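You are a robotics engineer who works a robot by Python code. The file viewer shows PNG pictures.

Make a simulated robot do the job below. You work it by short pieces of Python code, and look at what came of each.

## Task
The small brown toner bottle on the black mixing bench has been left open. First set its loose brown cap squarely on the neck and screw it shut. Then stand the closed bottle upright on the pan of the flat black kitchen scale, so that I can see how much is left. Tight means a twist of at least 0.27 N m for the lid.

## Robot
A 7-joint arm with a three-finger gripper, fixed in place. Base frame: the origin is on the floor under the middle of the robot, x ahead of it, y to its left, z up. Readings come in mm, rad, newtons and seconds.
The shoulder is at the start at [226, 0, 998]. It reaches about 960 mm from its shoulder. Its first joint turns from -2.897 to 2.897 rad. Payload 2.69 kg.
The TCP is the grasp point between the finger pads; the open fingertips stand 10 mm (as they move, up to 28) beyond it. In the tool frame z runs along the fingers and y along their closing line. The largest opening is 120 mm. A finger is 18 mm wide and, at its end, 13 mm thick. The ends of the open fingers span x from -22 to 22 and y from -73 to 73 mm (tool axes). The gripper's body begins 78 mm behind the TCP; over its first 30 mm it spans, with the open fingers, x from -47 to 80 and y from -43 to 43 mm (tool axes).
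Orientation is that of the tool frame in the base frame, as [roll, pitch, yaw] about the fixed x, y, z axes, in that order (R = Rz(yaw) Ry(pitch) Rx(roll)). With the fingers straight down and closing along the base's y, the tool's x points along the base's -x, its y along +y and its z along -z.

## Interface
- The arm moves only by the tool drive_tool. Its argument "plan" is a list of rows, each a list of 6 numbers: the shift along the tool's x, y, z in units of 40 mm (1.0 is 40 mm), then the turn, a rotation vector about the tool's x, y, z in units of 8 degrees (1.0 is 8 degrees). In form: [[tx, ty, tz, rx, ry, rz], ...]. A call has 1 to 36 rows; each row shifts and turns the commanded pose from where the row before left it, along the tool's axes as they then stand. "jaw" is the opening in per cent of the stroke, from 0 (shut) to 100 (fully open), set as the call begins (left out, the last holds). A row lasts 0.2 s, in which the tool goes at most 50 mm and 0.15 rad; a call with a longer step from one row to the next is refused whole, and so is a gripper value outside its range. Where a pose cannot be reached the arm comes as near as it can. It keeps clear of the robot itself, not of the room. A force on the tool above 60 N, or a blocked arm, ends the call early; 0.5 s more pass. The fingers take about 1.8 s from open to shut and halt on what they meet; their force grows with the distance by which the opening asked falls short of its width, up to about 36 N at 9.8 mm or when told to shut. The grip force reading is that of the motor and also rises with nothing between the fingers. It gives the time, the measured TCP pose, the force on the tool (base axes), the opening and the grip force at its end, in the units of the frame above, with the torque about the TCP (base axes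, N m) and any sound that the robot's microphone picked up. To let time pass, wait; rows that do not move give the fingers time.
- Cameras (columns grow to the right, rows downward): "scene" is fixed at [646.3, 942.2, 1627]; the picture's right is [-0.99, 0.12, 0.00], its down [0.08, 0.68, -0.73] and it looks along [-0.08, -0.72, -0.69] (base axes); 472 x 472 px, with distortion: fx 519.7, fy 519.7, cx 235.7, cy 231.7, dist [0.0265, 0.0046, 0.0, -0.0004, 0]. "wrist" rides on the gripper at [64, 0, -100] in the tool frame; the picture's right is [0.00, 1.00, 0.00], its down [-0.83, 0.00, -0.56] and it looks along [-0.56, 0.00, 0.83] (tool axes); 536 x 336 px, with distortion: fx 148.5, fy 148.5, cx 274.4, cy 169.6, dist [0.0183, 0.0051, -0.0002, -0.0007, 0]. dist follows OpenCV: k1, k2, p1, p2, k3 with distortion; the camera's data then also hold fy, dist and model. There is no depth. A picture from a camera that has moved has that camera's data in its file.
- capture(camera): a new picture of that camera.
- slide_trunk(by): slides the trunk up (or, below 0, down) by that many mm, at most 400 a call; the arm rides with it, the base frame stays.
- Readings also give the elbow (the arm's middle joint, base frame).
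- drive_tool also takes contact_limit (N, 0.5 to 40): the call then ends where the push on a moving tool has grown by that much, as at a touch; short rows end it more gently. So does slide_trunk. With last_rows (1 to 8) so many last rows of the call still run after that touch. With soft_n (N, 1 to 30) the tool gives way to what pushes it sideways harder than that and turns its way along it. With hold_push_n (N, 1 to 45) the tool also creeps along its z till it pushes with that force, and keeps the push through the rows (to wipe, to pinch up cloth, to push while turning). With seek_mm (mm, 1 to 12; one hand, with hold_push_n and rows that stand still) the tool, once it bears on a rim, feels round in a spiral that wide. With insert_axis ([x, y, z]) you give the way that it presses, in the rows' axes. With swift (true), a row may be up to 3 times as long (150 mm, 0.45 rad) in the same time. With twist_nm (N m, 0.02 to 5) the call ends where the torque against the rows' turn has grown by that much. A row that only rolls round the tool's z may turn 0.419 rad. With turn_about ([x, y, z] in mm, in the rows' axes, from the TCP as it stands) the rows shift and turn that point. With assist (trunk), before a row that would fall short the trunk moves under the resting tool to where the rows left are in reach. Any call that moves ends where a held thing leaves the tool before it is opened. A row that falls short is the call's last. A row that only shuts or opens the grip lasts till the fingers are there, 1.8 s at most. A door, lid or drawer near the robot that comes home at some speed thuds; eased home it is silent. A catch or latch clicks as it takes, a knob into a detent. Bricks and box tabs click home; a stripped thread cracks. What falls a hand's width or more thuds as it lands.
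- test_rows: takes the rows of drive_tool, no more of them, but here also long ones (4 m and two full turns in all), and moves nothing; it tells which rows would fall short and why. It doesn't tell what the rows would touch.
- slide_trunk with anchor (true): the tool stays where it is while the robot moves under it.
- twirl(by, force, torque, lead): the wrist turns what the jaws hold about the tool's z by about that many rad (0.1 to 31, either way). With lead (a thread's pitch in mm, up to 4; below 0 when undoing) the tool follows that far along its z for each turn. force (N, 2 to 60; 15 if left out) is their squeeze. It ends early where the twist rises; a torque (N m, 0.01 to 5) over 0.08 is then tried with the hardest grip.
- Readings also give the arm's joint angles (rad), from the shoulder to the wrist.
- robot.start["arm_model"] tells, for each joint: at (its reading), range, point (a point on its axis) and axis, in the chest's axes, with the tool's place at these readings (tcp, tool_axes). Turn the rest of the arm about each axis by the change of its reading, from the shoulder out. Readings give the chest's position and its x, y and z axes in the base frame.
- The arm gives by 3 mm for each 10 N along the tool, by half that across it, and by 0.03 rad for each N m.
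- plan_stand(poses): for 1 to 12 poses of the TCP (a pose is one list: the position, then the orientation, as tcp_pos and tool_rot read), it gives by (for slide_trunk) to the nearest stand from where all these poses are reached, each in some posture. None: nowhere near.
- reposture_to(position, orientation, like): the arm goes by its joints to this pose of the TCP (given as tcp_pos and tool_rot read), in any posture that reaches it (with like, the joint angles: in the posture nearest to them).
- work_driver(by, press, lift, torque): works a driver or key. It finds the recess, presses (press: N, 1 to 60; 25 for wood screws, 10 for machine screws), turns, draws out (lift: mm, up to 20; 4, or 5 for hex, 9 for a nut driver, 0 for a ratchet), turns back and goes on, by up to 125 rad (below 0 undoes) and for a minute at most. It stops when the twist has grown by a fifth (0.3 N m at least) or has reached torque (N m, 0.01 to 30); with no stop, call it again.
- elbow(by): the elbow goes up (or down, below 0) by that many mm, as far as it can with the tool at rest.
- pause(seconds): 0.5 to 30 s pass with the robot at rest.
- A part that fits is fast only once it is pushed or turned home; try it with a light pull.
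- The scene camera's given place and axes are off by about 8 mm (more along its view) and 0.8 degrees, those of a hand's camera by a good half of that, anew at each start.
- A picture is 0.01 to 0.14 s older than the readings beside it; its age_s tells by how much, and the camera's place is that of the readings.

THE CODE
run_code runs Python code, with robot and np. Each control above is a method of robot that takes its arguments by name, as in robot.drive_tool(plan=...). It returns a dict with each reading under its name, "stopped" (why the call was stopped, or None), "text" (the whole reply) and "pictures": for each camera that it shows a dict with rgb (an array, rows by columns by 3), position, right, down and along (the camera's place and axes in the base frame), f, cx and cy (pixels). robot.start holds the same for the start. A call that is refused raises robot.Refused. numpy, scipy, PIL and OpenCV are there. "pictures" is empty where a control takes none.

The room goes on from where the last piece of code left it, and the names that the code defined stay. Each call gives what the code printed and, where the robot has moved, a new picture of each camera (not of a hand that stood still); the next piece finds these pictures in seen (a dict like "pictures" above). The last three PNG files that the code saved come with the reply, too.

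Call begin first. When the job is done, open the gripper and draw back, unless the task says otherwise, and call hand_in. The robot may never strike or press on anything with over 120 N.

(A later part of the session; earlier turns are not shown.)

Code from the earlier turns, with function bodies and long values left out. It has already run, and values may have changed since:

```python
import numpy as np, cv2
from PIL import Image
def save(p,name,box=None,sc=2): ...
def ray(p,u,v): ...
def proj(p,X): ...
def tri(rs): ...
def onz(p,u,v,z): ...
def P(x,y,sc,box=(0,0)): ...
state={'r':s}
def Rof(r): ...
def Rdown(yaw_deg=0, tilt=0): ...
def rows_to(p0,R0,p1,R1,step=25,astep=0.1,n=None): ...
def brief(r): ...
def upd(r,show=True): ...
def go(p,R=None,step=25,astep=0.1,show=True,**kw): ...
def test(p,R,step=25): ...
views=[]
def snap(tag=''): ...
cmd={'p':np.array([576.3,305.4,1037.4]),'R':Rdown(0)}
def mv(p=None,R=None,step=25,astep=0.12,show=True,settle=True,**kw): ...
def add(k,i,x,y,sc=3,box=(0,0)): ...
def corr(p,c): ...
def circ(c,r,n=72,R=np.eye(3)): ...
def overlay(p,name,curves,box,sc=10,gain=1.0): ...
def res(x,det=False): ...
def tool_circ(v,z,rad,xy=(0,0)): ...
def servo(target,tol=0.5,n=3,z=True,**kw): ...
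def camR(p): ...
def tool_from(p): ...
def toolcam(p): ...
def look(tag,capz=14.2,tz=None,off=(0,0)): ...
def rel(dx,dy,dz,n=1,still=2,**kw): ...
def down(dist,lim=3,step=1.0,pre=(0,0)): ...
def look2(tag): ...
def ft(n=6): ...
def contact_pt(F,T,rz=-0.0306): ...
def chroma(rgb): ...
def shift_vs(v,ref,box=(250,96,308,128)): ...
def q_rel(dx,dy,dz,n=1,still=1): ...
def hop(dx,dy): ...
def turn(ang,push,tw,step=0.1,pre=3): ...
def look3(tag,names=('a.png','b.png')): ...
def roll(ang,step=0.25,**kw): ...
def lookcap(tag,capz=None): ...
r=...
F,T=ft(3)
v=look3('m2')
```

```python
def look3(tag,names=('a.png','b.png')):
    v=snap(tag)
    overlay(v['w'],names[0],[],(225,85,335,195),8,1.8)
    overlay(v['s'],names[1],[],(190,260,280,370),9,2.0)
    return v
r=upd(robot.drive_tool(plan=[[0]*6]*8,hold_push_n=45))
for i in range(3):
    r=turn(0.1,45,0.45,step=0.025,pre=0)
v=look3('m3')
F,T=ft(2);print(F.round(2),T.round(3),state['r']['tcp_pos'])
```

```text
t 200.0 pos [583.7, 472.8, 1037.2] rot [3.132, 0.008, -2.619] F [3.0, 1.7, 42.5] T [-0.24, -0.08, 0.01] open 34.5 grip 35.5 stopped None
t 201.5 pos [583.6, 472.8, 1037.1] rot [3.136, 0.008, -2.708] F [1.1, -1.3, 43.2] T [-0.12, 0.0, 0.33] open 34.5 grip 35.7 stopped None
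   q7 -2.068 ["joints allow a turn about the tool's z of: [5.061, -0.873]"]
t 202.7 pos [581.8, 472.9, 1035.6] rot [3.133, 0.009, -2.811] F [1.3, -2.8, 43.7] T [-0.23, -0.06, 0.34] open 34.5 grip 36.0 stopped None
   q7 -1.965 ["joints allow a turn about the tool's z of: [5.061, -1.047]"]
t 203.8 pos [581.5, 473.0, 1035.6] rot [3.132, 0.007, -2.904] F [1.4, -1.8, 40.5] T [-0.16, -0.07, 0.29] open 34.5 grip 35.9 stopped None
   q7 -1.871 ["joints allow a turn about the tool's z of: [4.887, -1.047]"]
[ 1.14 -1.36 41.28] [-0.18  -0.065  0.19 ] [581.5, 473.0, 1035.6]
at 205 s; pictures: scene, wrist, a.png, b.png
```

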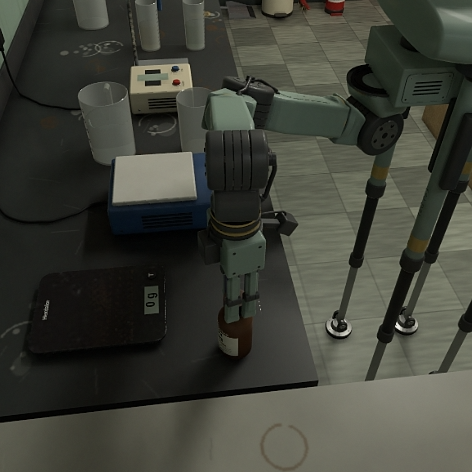

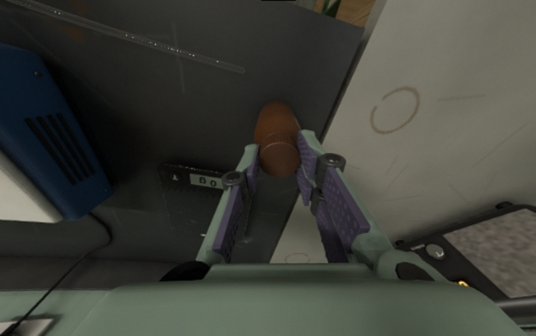

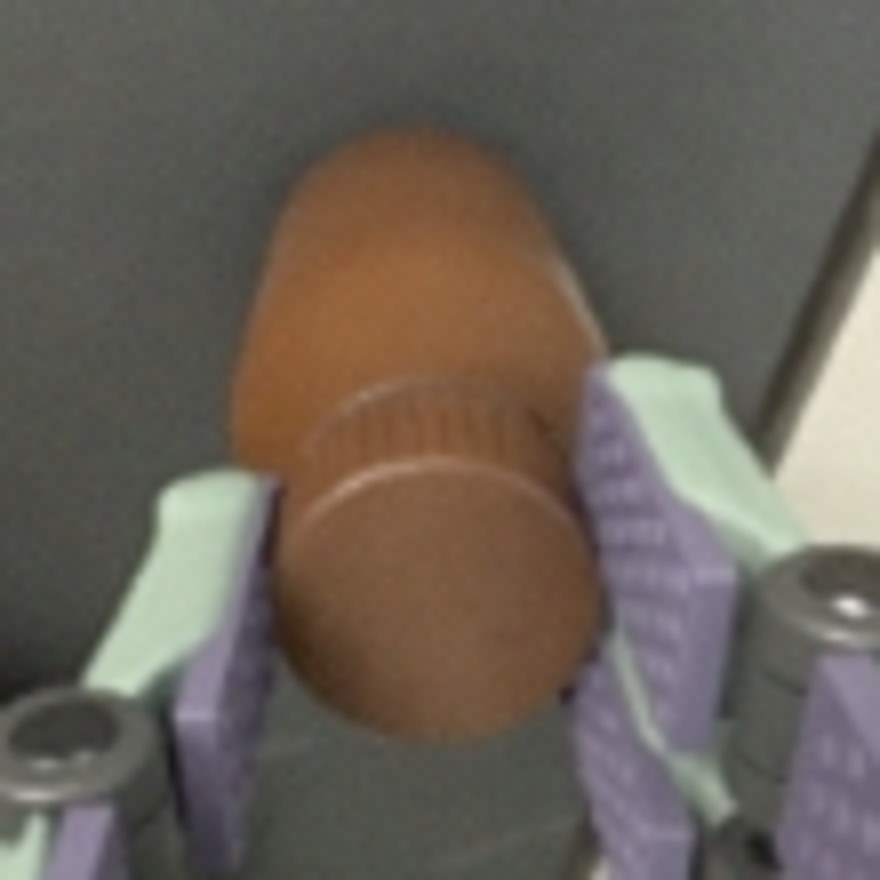

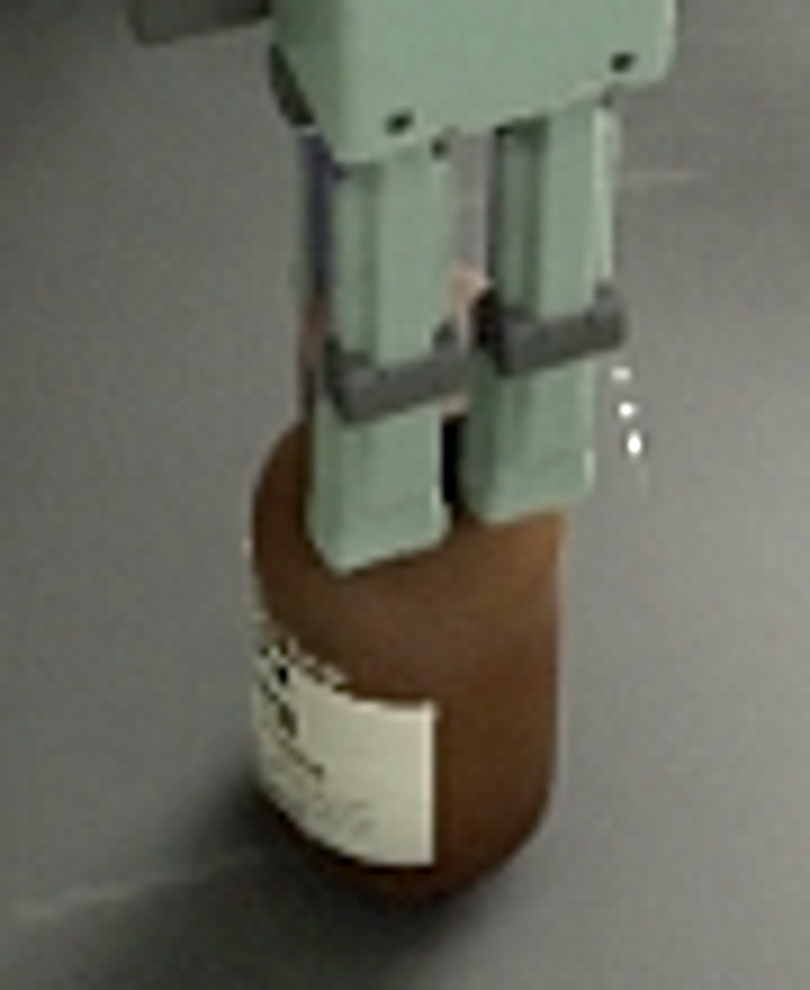

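```python
r=upd(robot.drive_tool(plan=[[0]*6]*12,hold_push_n=2))
F,T=ft(2);print(F.round(2),T.round(3))
r=upd(robot.drive_tool(plan=[[0]*6]*4,jaw=45))
v=lookcap('n0')
ims=[overlay(u['s'],None,[],(205,275,265,370),8,2.0) for u in views if u['tag'] in('m1','m2','m3','n0')]
Image.fromarray(np.hstack(ims)).save('b.png')
```

```text
t 207.4 pos [585.3, 475.1, 1035.6] rot [3.137, -0.002, -2.919] F [-0.4, -0.2, -0.7] T [0.03, 0.02, -0.01] open 34.5 grip 36.2 stopped None
[-0.02 -0.1  -0.88] [-0.02  -0.01  -0.005]
t 209.8 pos [584.6, 474.9, 1036.7] rot [3.137, -0.001, -2.919] F [0.4, -1.0, 0.1] T [0.0, 0.03, -0.04] open 53.6 grip 0.1 stopped None
tool from cam [ 585.6  475.4 1036.7]
at 210 s; pictures: scene, wrist, a.png, b.png
```

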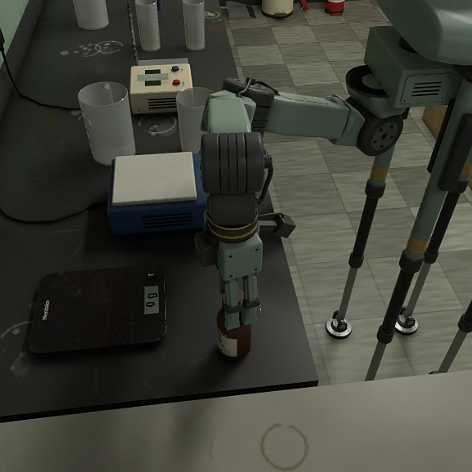

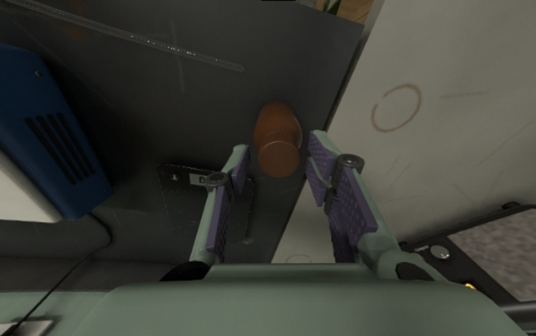

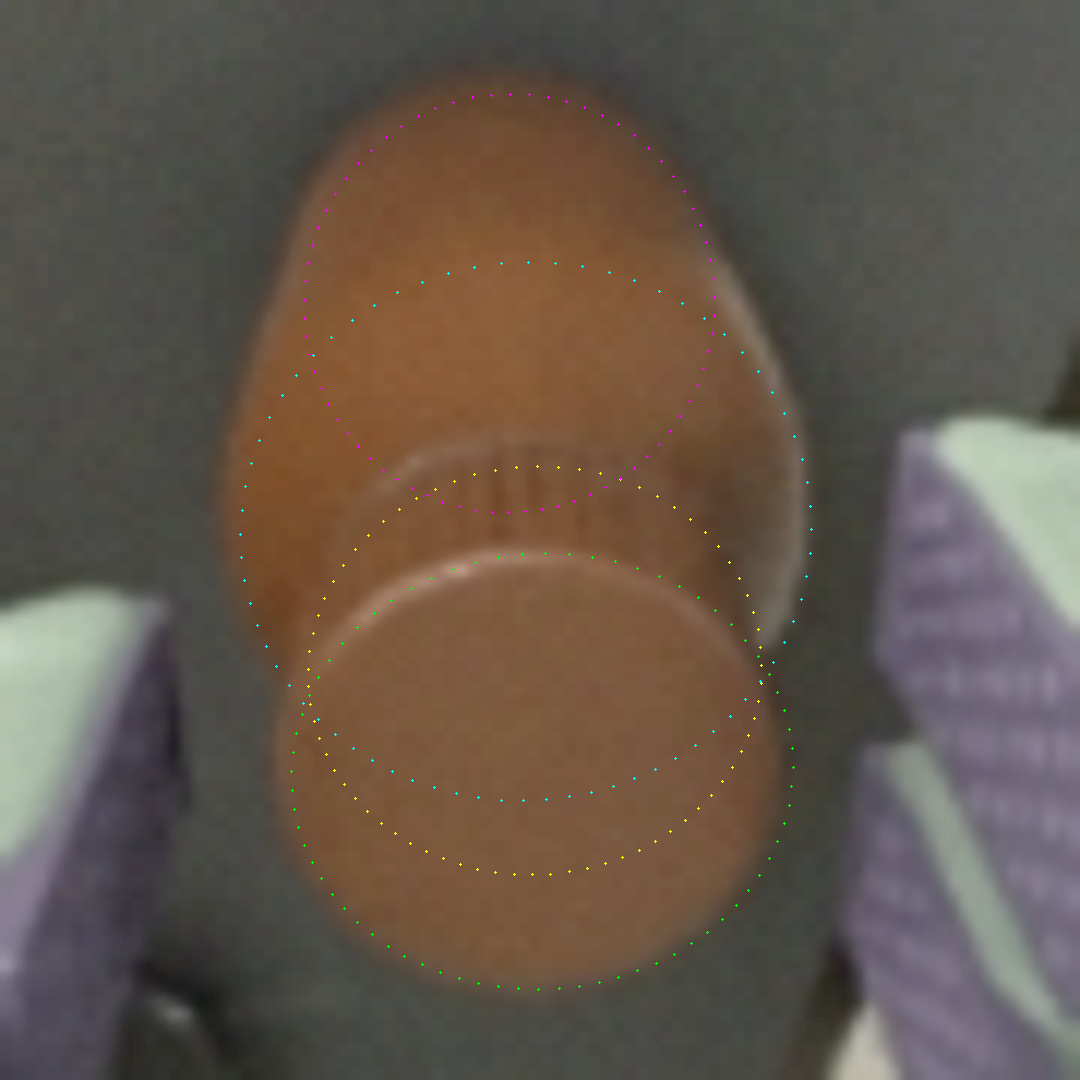

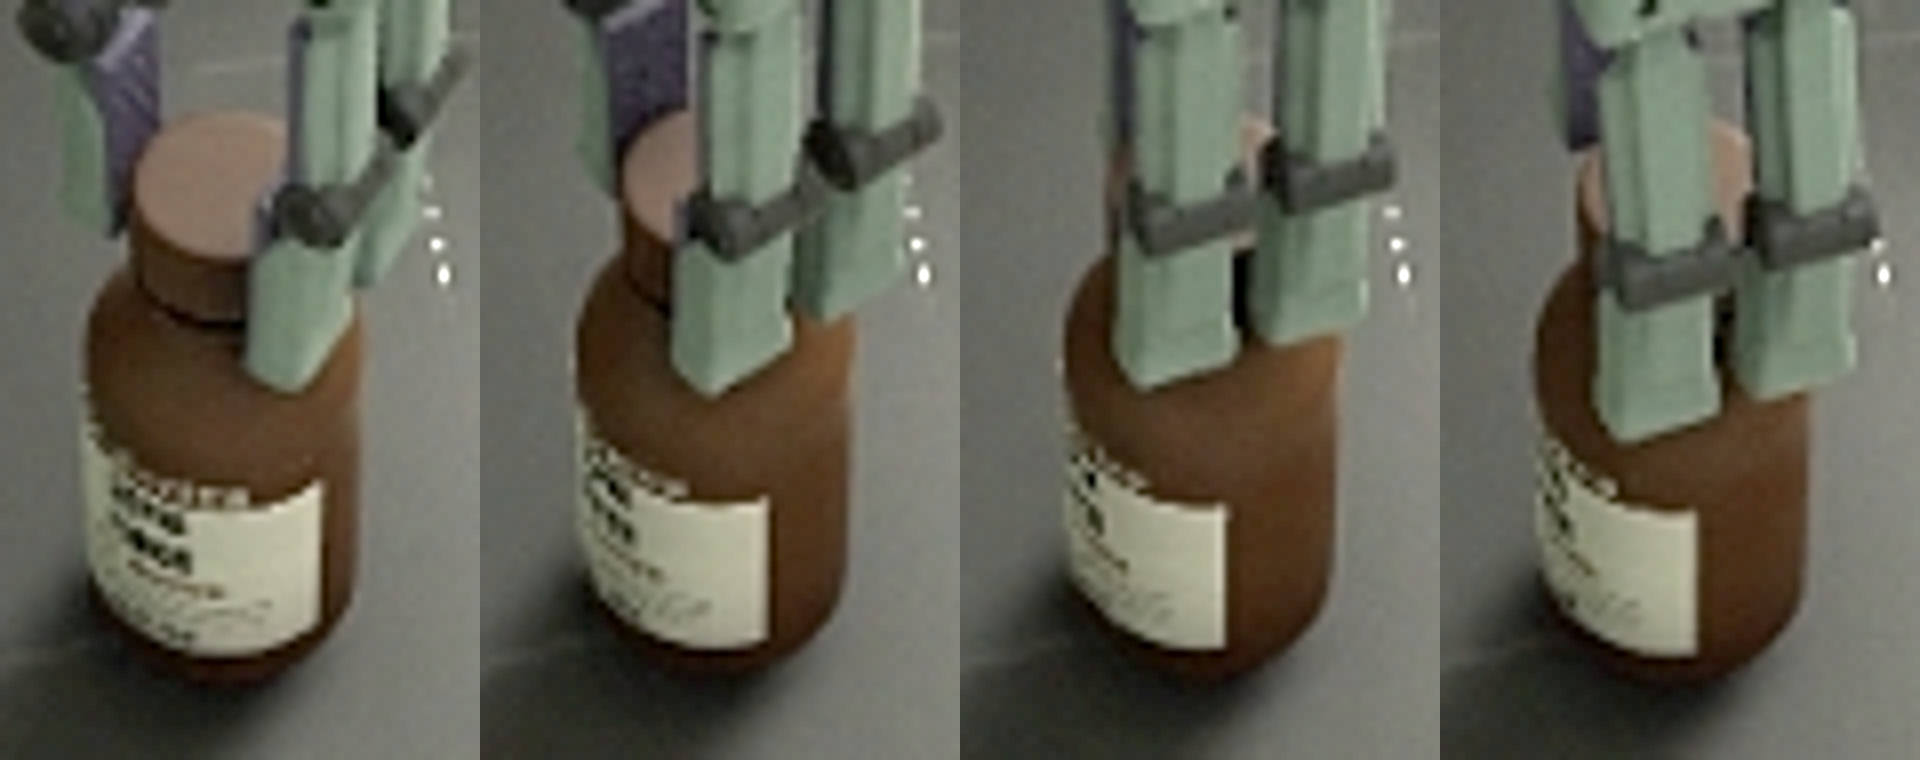

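```python
cmd['p']=np.array([585.,475.,1036.6]);cmd['R']=Rdown(np.degrees(-2.919+np.pi))
rel(0.6,-1.0,-5,n=3,still=0)
roll(1.5)
cmd['R']=Rdown(np.degrees(-2.919+np.pi-1.5))
v=lookcap('n1')
overlay(v['s'],'b.png',[],(190,260,280,370),9,2.0)
```

```text
t 210.7 pos [586.0, 476.1, 1040.2] rot [3.137, -0.002, -2.919] F [-0.2, -0.4, -0.7] T [-0.03, 0.0, 0.01] open 53.6 grip 0.0 stopped None
t 212.4 pos [585.3, 473.6, 1041.0] rot [3.14, 0.002, 1.861] F [0.2, -0.4, 0.5] T [0.03, -0.01, 0.03] open 53.6 grip 0.0 stopped None
tool from cam [ 585.6  475.1 1040.8]
at 212 s; pictures: scene, wrist, a.png, b.png
```

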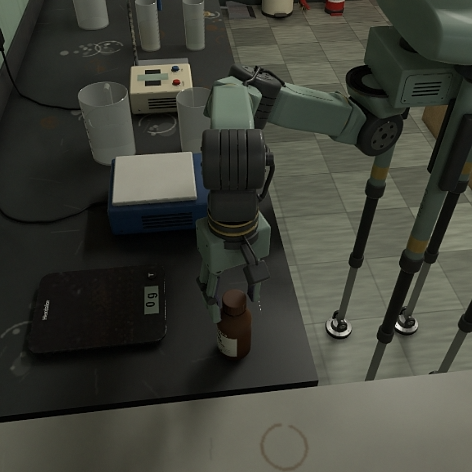

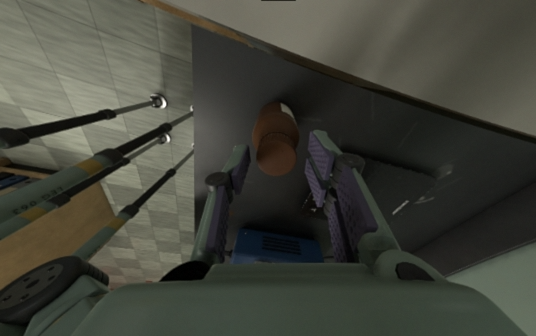

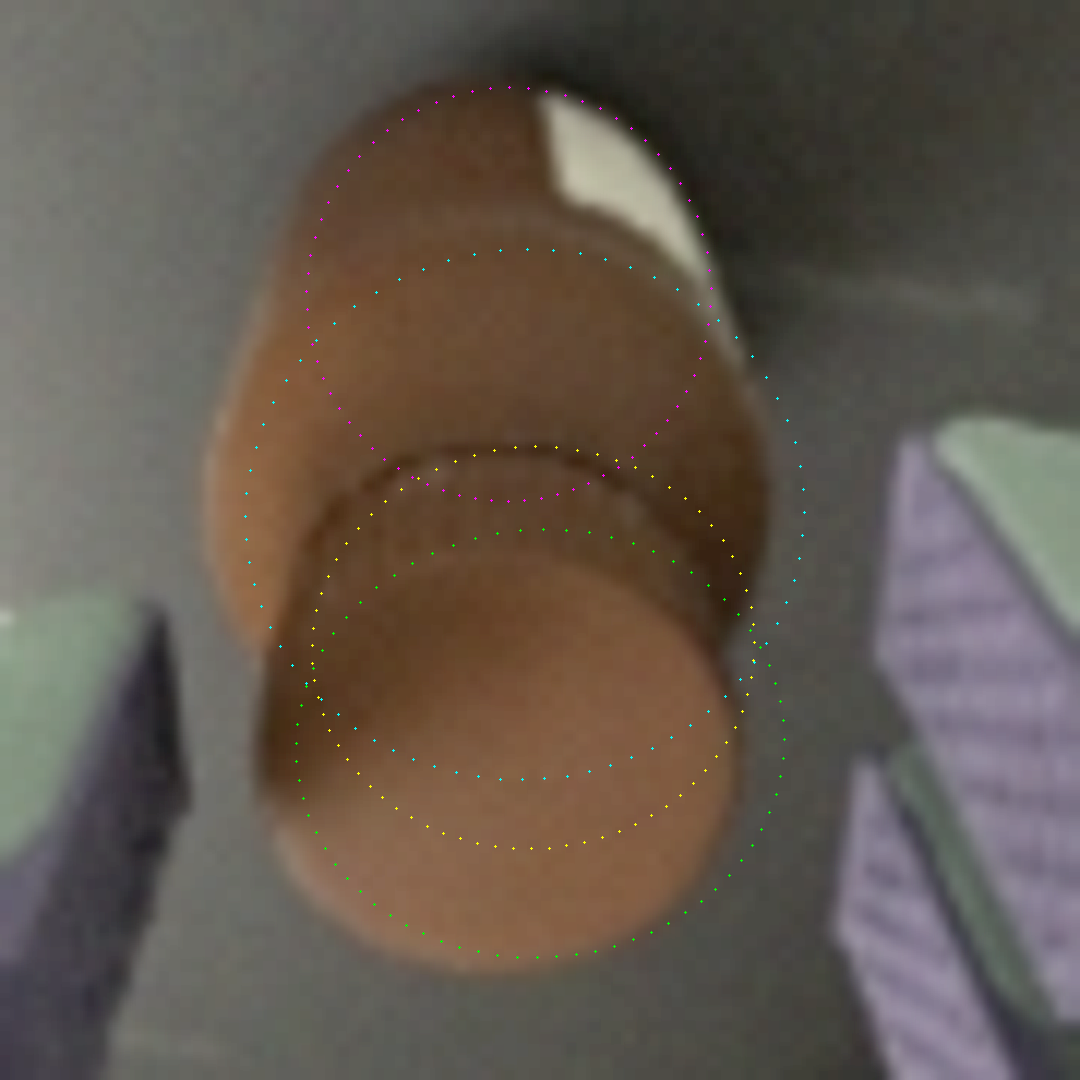

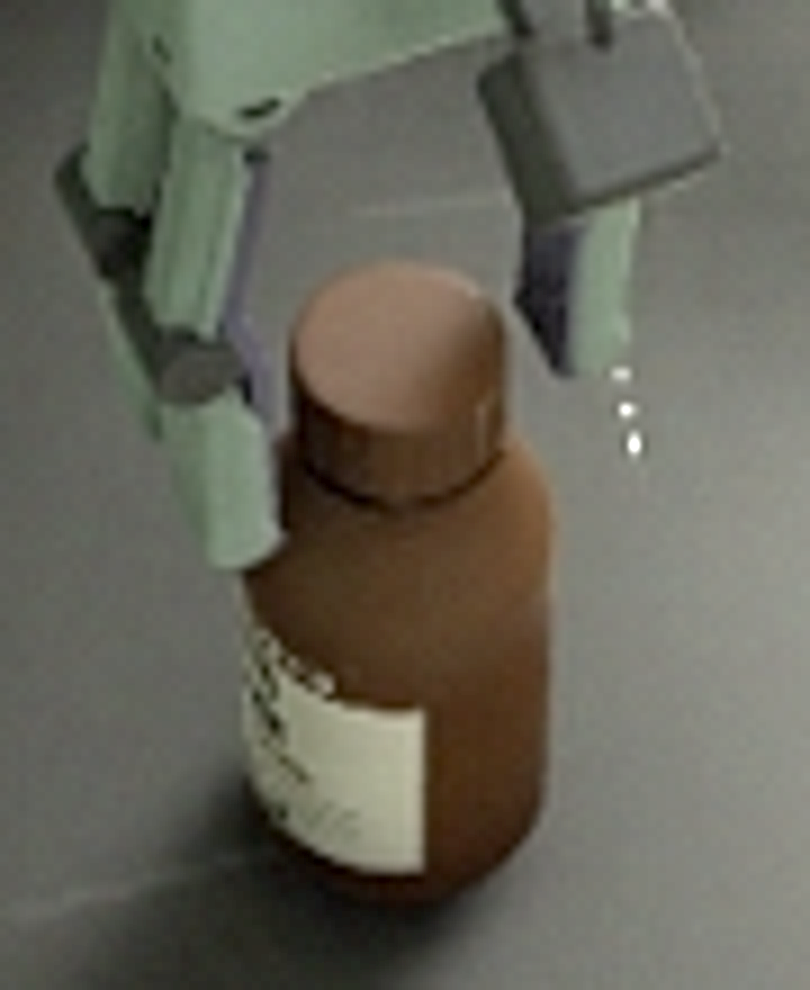

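```python
rel(-0.6,-2.2,0,n=2)
v=lookcap('n2')
```

```text
t 213.3 pos [584.3, 473.6, 1040.5] rot [3.14, 0.002, 1.863] F [0.3, 0.0, 0.1] T [-0.02, -0.03, -0.04] open 53.6 grip 0.0 stopped None
tool from cam [ 584.9  474.8 1040.7]
at 213 s; pictures: scene, wrist, a.png
```

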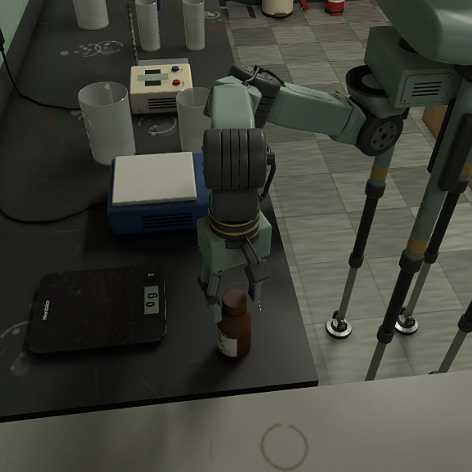

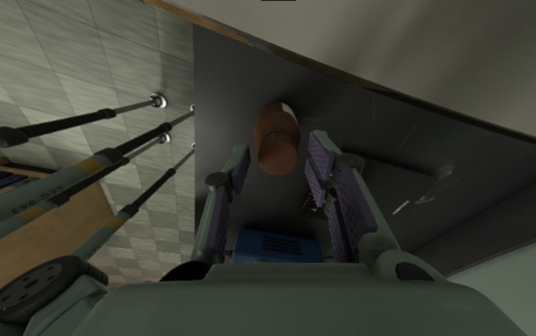

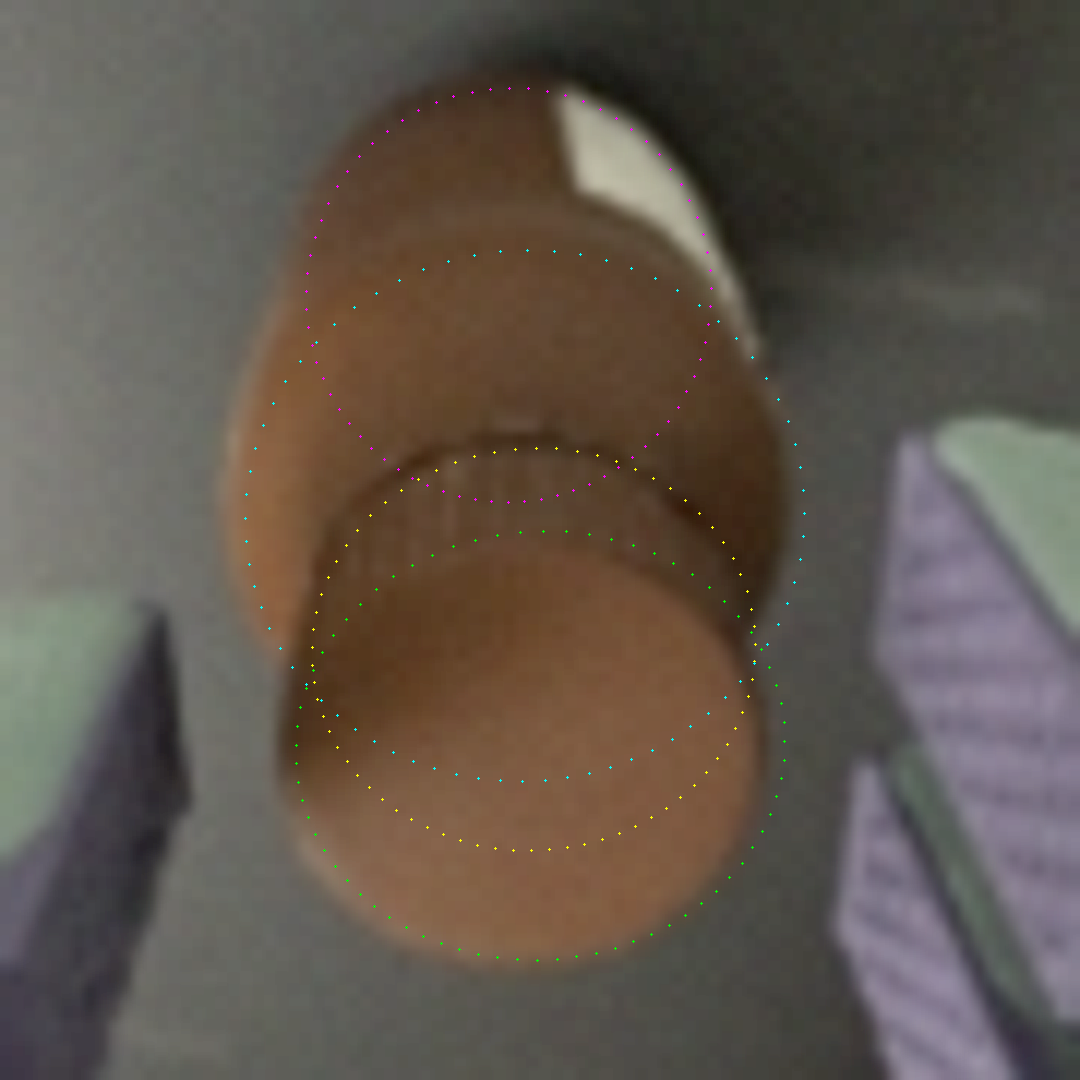

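```python
rel(0,-0.9,0)
r=upd(robot.drive_tool(plan=[[0]*6]*3,jaw=34))
r=upd(robot.drive_tool(plan=[[0]*6]*4,jaw=0))
r=upd(robot.drive_tool(plan=[[0]*6]*14,hold_push_n=45))
F,T=ft(3);print(F.round(2),T.round(3))
v=look3('o0',('a.png','c.png'))
r=turn(0.3,45,0.33,step=0.015,pre=0)
v=look3('o1')
print(r['text'])
```

```text
t 214.0 pos [581.8, 472.8, 1040.5] rot [3.14, 0.002, 1.866] F [-0.7, 0.2, -0.3] T [0.01, -0.03, 0.0] open 53.6 grip 0.0 stopped None
t 215.0 pos [581.8, 472.8, 1040.5] rot [3.14, 0.002, 1.866] F [-0.5, 0.1, -0.2] T [-0.04, -0.01, 0.0] open 40.4 grip 0.0 stopped None
t 216.6 pos [581.9, 472.8, 1040.5] rot [3.14, 0.002, 1.866] F [0.0, 0.4, 0.2] T [-0.02, -0.02, 0.0] open 34.9 grip 36.7 stopped None
t 219.7 pos [581.9, 471.8, 1039.2] rot [3.128, -0.02, 1.862] F [5.8, 1.8, 42.6] T [0.15, -0.02, -0.02] open 34.9 grip 36.1 stopped None
[ 4.89  1.78 43.03] [ 0.153 -0.017 -0.043]
t 229.5 pos [578.4, 471.1, 1039.4] rot [3.138, -0.024, 1.574] F [-1.2, -2.8, 45.0] T [0.07, 0.03, 0.27] open 34.9 grip 35.7 stopped None
   q7 -0.084 ["joints allow a turn about the tool's z of: [3.142, -2.967]"]
time: 229.5
tcp_pos: [578.4, 471.1, 1039.4]
tool_rot: [3.138, -0.024, 1.574]
ft_force: [-1.2, -2.8, 45.0]
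ft_torque: [0.07, 0.03, 0.27]
opening: 34.9
grip_force: 35.7
joint angles: [-0.3, 2.039, -1.487, 1.115, -1.173, 1.819, -0.084]
elbow: [522.1, 128.7, 1163.3]
joints allow a turn about the tool's z of: [3.142, -2.967]
trunk travel left (down, up): [-575.0, 39.0]
chest position: [123.3, -1.9, 997.1]
chest axes: [[1.0, 0.0, 0.003], [0.0, 1.0, 0.0026], [-0.003, -0.0026, 1.0]]
at 230 s; pictures: scene, wrist, c.png, a.png, b.png
```

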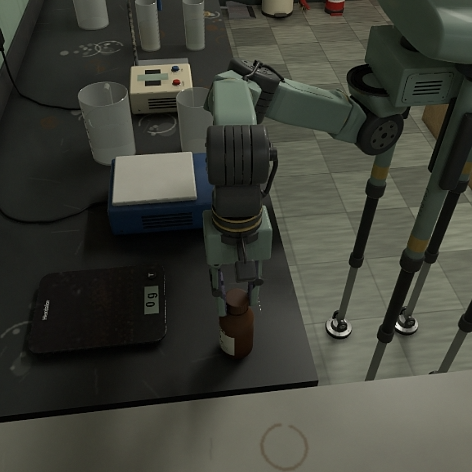

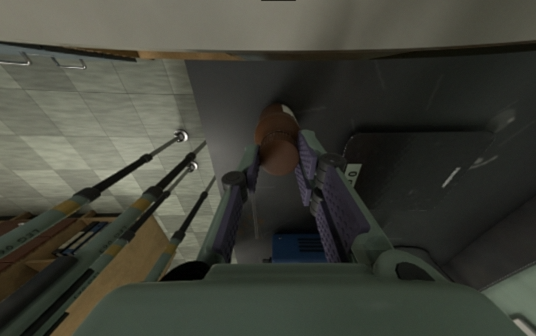

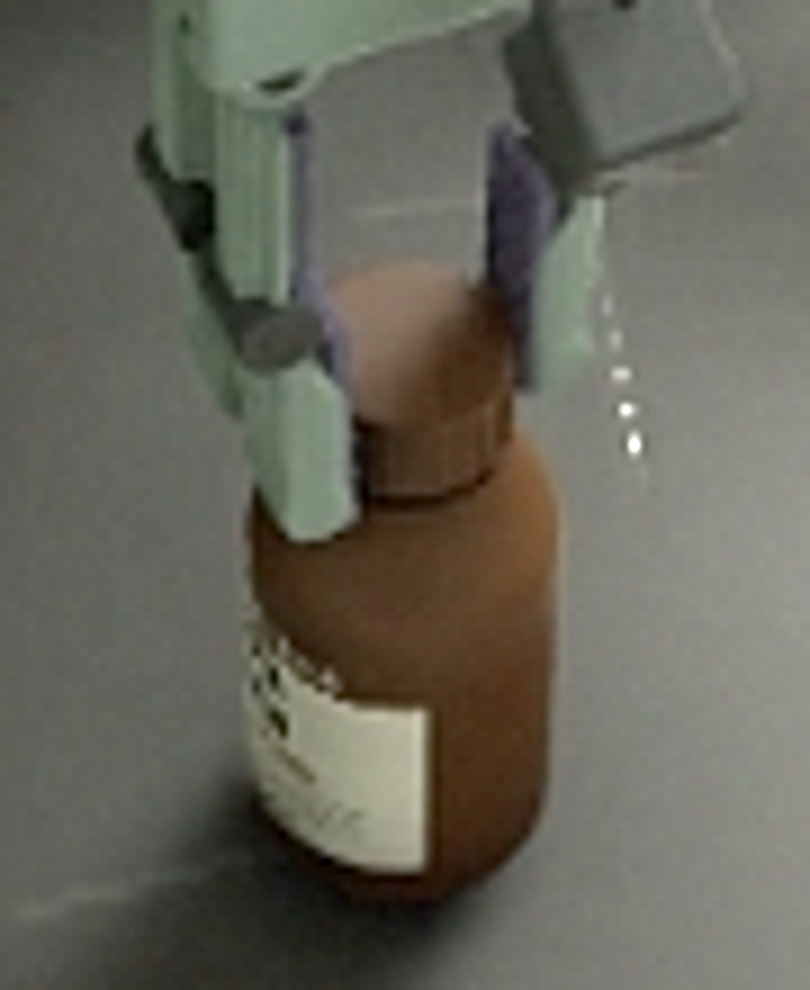

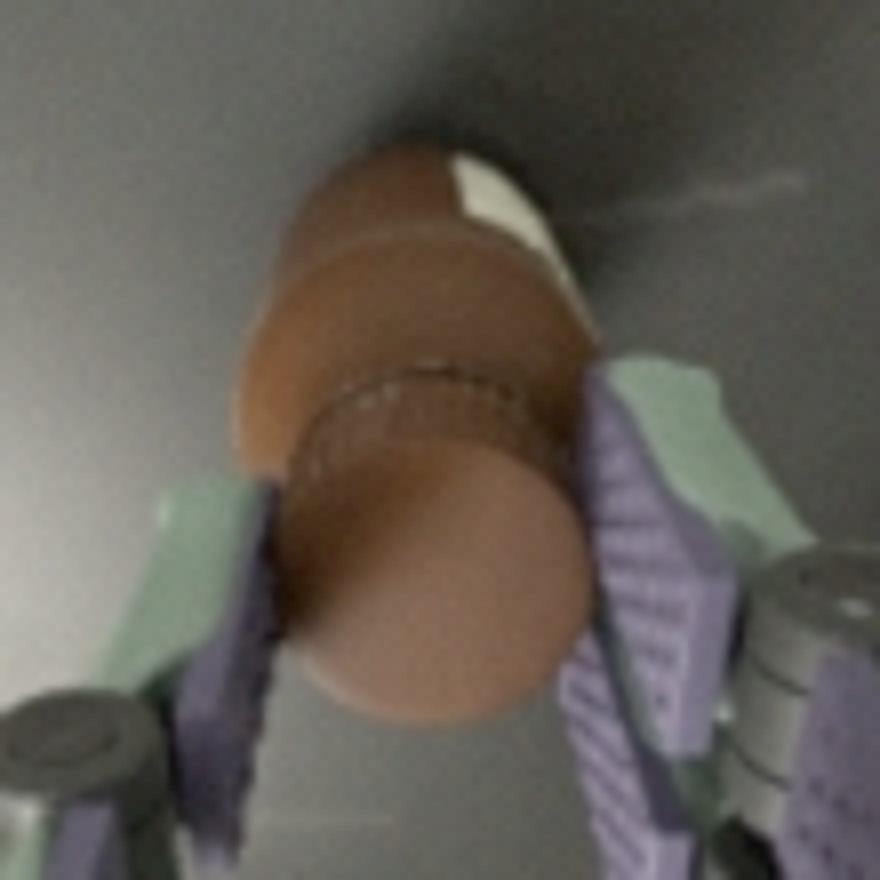

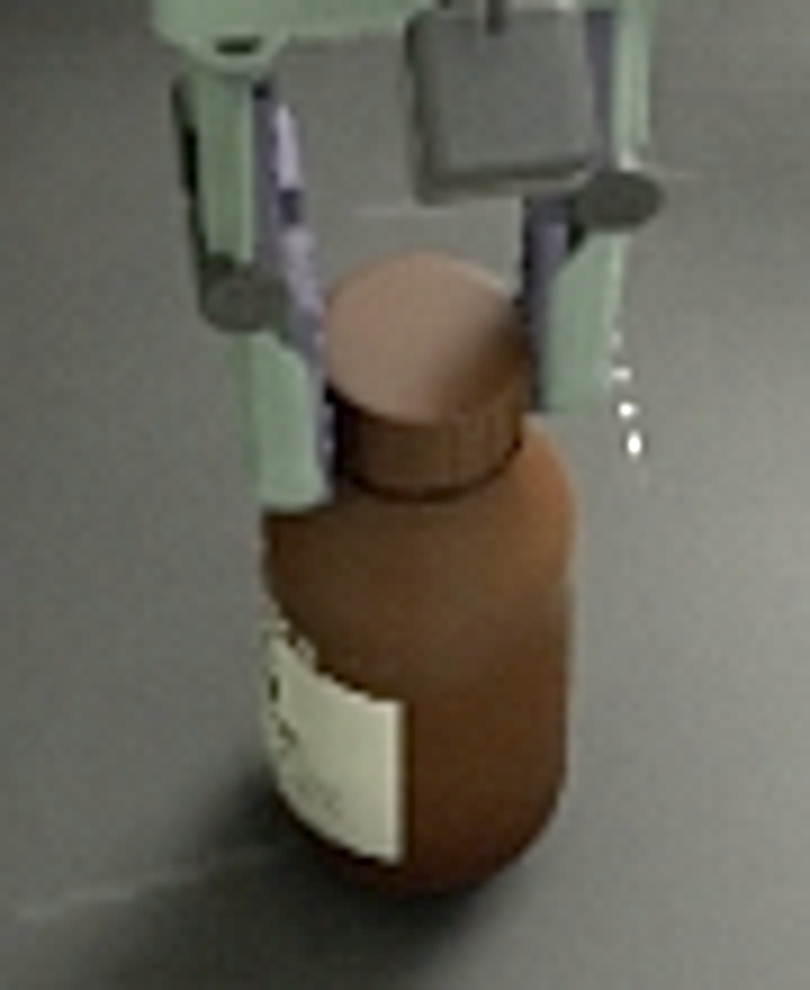

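```python
r=upd(robot.drive_tool(plan=[[0,0,0.5/40,0,0,0]]*3+[[0]*6]*2));print(r['mean force'])
for i in range(2):
    r=turn(0.12,None,0.4,step=0.03,pre=0)
v=look3('o2')
```

```text
t 230.6 pos [578.2, 471.1, 1039.3] rot [3.138, -0.026, 1.569] F [-0.1, -1.7, 48.6] T [0.06, 0.02, 0.14] open 34.9 grip 35.7 stopped None
[-0.27, -2.74, 49.64]
t 232.0 pos [577.2, 472.2, 1038.9] rot [3.14, -0.026, 1.459] F [-1.6, -0.7, 47.6] T [0.2, 0.08, 0.35] open 34.9 grip 35.8 stopped None
   q7 0.033 ["joints allow a turn about the tool's z of: [2.967, -2.967]"]
t 233.2 pos [578.9, 472.1, 1039.0] rot [-3.141, -0.029, 1.335] F [-1.8, -0.4, 47.5] T [0.25, -0.03, 0.33] open 34.9 grip 35.8 stopped None
   q7 0.154 ["joints allow a turn about the tool's z of: [2.793, -3.142]"]
at 233 s; pictures: scene, wrist, a.png, b.png
```

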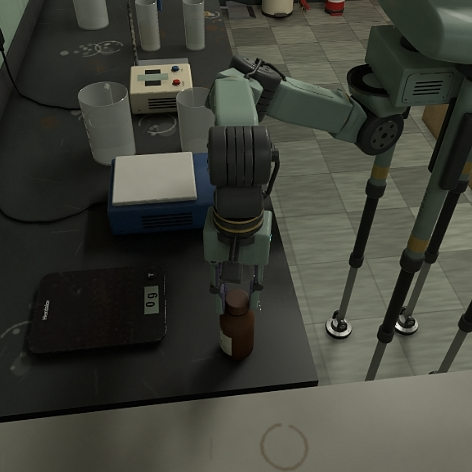

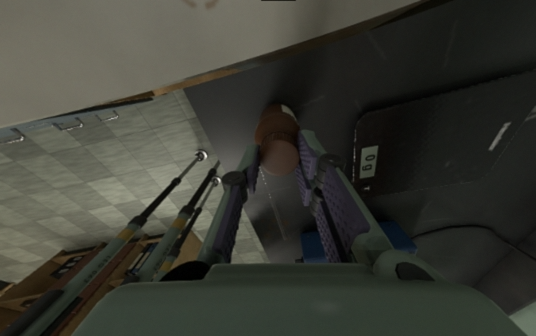

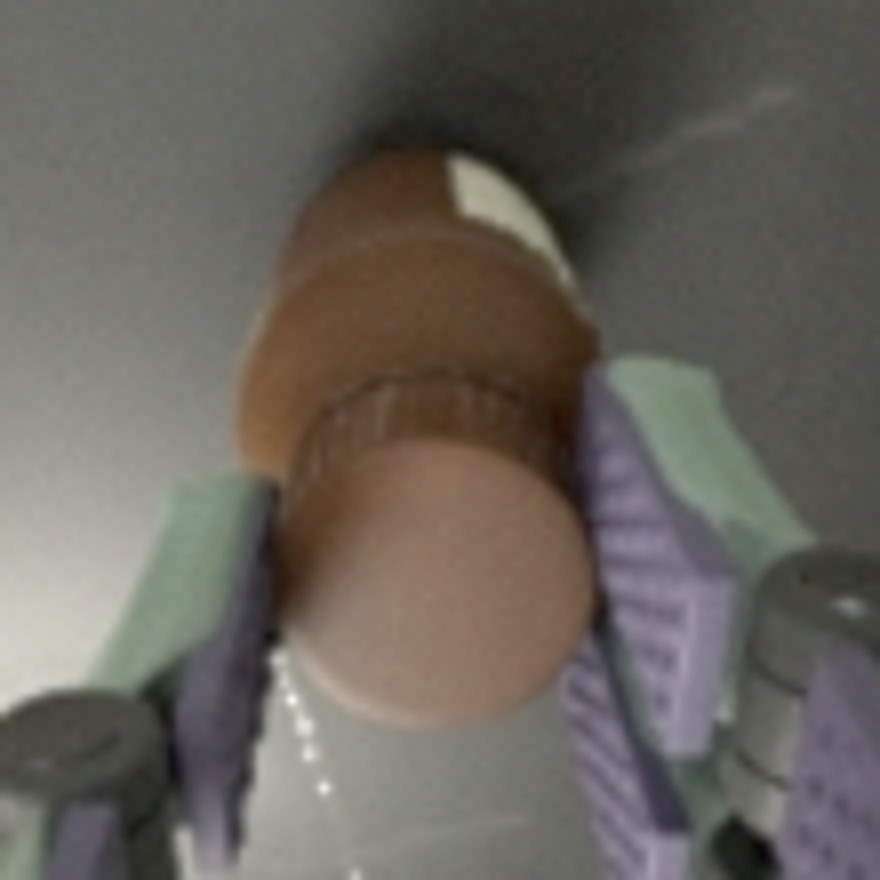

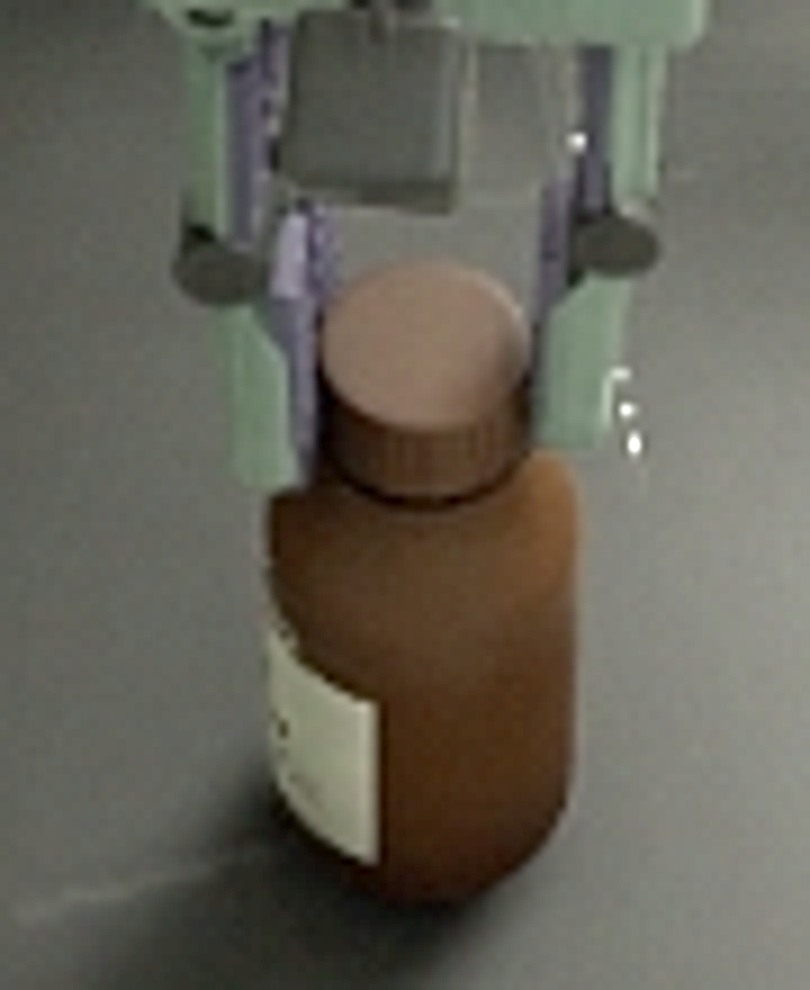

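```python
r=upd(robot.pause(seconds=6))
F,T=ft(5);print(F.round(2),T.round(3))
lim=float(round(0.37-T[2],2));print('limit',lim)
r=turn(0.3,None,lim,step=0.05,pre=0)
print(r['text'])
v=look3('o3')
```

```text
t 239.2 pos [579.0, 472.1, 1038.9] rot [-3.139, -0.029, 1.324] F [-1.4, -0.1, 46.8] T [0.22, -0.03, 0.02] open 34.9 grip 36.2 stopped None
[-1.84  0.51 46.99] [ 0.268 -0.02   0.016]
limit 0.35
t 244.1 pos [578.7, 474.4, 1039.4] rot [-3.135, -0.03, 1.039] F [-0.7, 2.2, 45.5] T [0.16, -0.05, 0.27] open 34.9 grip 35.9 stopped None
   q7 0.442 ["joints allow a turn about the tool's z of: [2.618, -3.491]"]
time: 244.1
tcp_pos: [578.7, 474.4, 1039.4]
tool_rot: [-3.135, -0.03, 1.039]
ft_force: [-0.7, 2.2, 45.5]
ft_torque: [0.16, -0.05, 0.27]
opening: 34.9
grip_force: 35.9
joint angles: [-0.298, 2.07, -1.538, 1.121, -1.129, 1.78, 0.442]
elbow: [518.1, 126.7, 1170.5]
joints allow a turn about the tool's z of: [2.618, -3.491]
trunk travel left (down, up): [-575.0, 39.0]
chest position: [123.2, -1.7, 997.1]
chest axes: [[1.0, 0.0, 0.0031], [0.0, 1.0, 0.0022], [-0.0031, -0.0022, 1.0]]
at 244 s; pictures: scene, wrist, a.png, b.png
```

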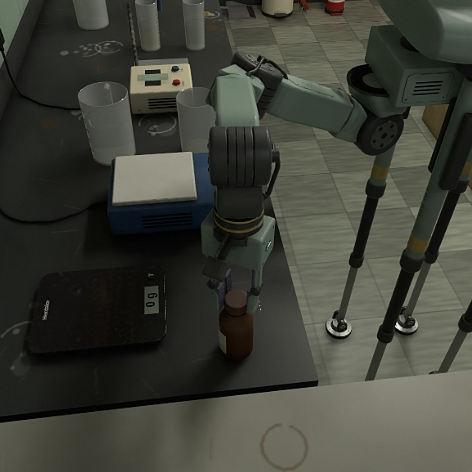

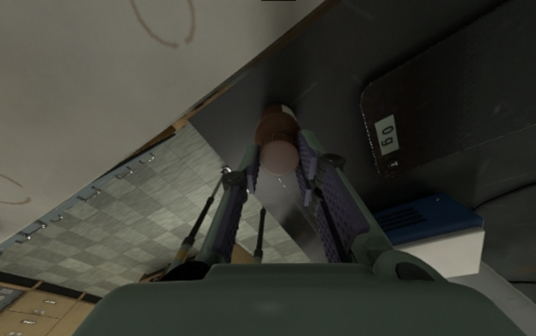

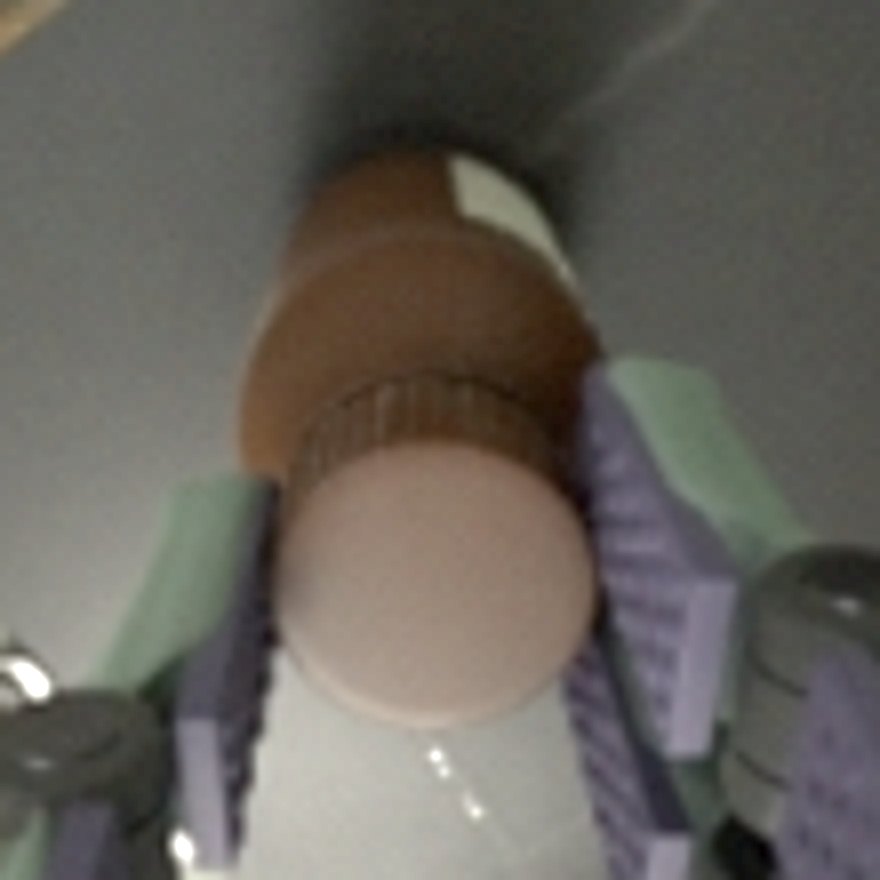

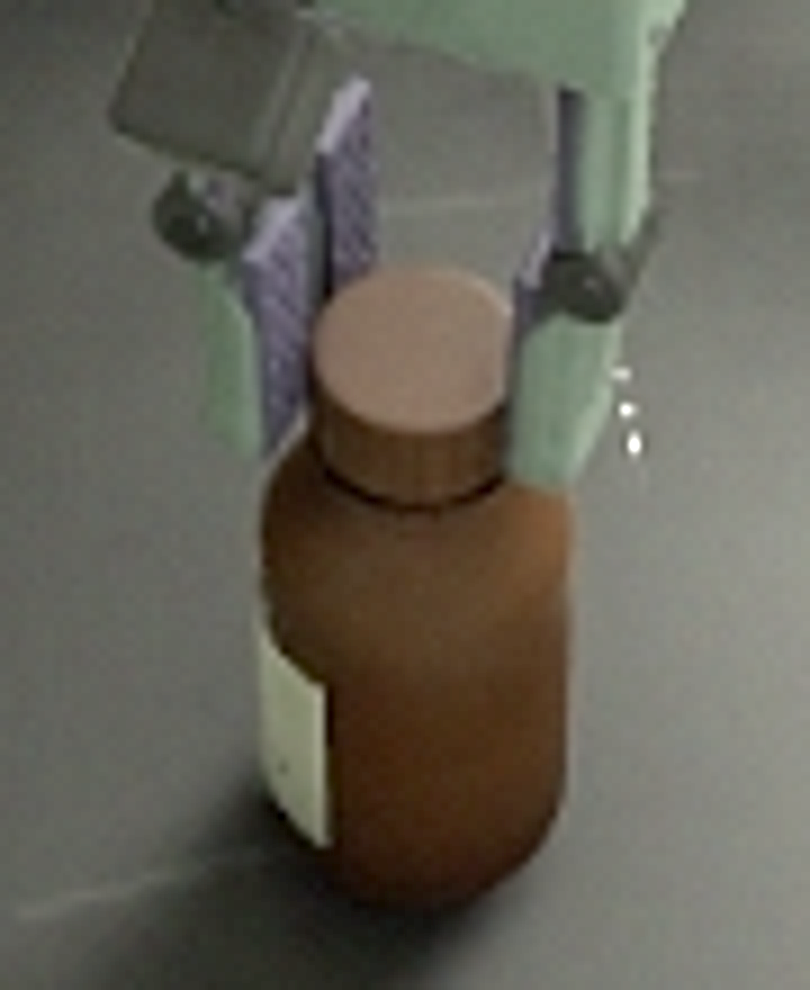

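```python
for i in range(5):
    r=robot.drive_tool(plan=[[0,0,0.5/40,0,0,0]]*2+[[0]*6]*2);upd(r);print(r['mean force'])
    if r['stopped'] or r['mean force'][2]>53.5:break
if not r['stopped']:
    for i in range(3):
        r=turn(0.08,None,0.45,step=0.027,pre=0)
        if r['stopped']:break
v=look3('o4')
```

```text
t 245.0 pos [578.6, 474.4, 1039.4] rot [-3.135, -0.029, 1.037] F [0.5, 2.7, 47.2] T [0.19, -0.1, 0.19] open 34.9 grip 35.7 stopped None
[-0.34, 2.4, 46.97]
t 245.9 pos [578.5, 474.4, 1039.4] rot [-3.136, -0.031, 1.032] F [0.2, 2.6, 48.7] T [0.2, -0.07, 0.11] open 34.9 grip 36.2 stopped None
[0.04, 2.49, 49.02]
t 246.8 pos [578.3, 474.3, 1039.3] rot [-3.137, -0.032, 1.03] F [1.6, 2.6, 50.1] T [0.2, -0.15, 0.11] open 34.9 grip 35.7 stopped None
[1.87, 2.73, 51.1]
t 247.7 pos [578.4, 474.2, 1039.2] rot [-3.137, -0.034, 1.029] F [1.4, 1.7, 52.2] T [0.22, -0.16, 0.03] open 34.9 grip 35.8 stopped None
[0.67, 2.24, 52.76]
t 248.6 pos [578.2, 473.7, 1038.0] rot [-3.137, -0.036, 1.028] F [0.2, 2.9, 53.7] T [0.29, -0.13, 0.03] open 34.9 grip 36.2 stopped None
[0.82, 2.31, 53.72]
t 249.8 pos [578.7, 474.0, 1033.2] rot [-3.137, -0.028, 0.96] F [-0.1, 1.0, 42.9] T [0.3, -0.11, 0.31] open 34.9 grip 36.0 stopped None
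   q7 0.527 ["joints allow a turn about the tool's z of: [2.443, -3.491]"]
t 250.6 pos [578.9, 474.1, 1033.2] rot [-3.136, -0.03, 0.878] F [-1.3, 1.7, 44.7] T [0.28, -0.17, 0.32] open 34.9 grip 35.9 stopped None
   q7 0.604 ["joints allow a turn about the tool's z of: [2.443, -3.665]"]
t 251.4 pos [579.2, 474.0, 1033.1] rot [-3.134, -0.029, 0.799] F [-0.4, 1.4, 45.9] T [0.21, -0.16, 0.37] open 34.9 grip 36.1 stopped None
   q7 0.682 ["joints allow a turn about the tool's z of: [2.269, -3.665]"]
at 251 s; pictures: scene, wrist, a.png, b.png
```

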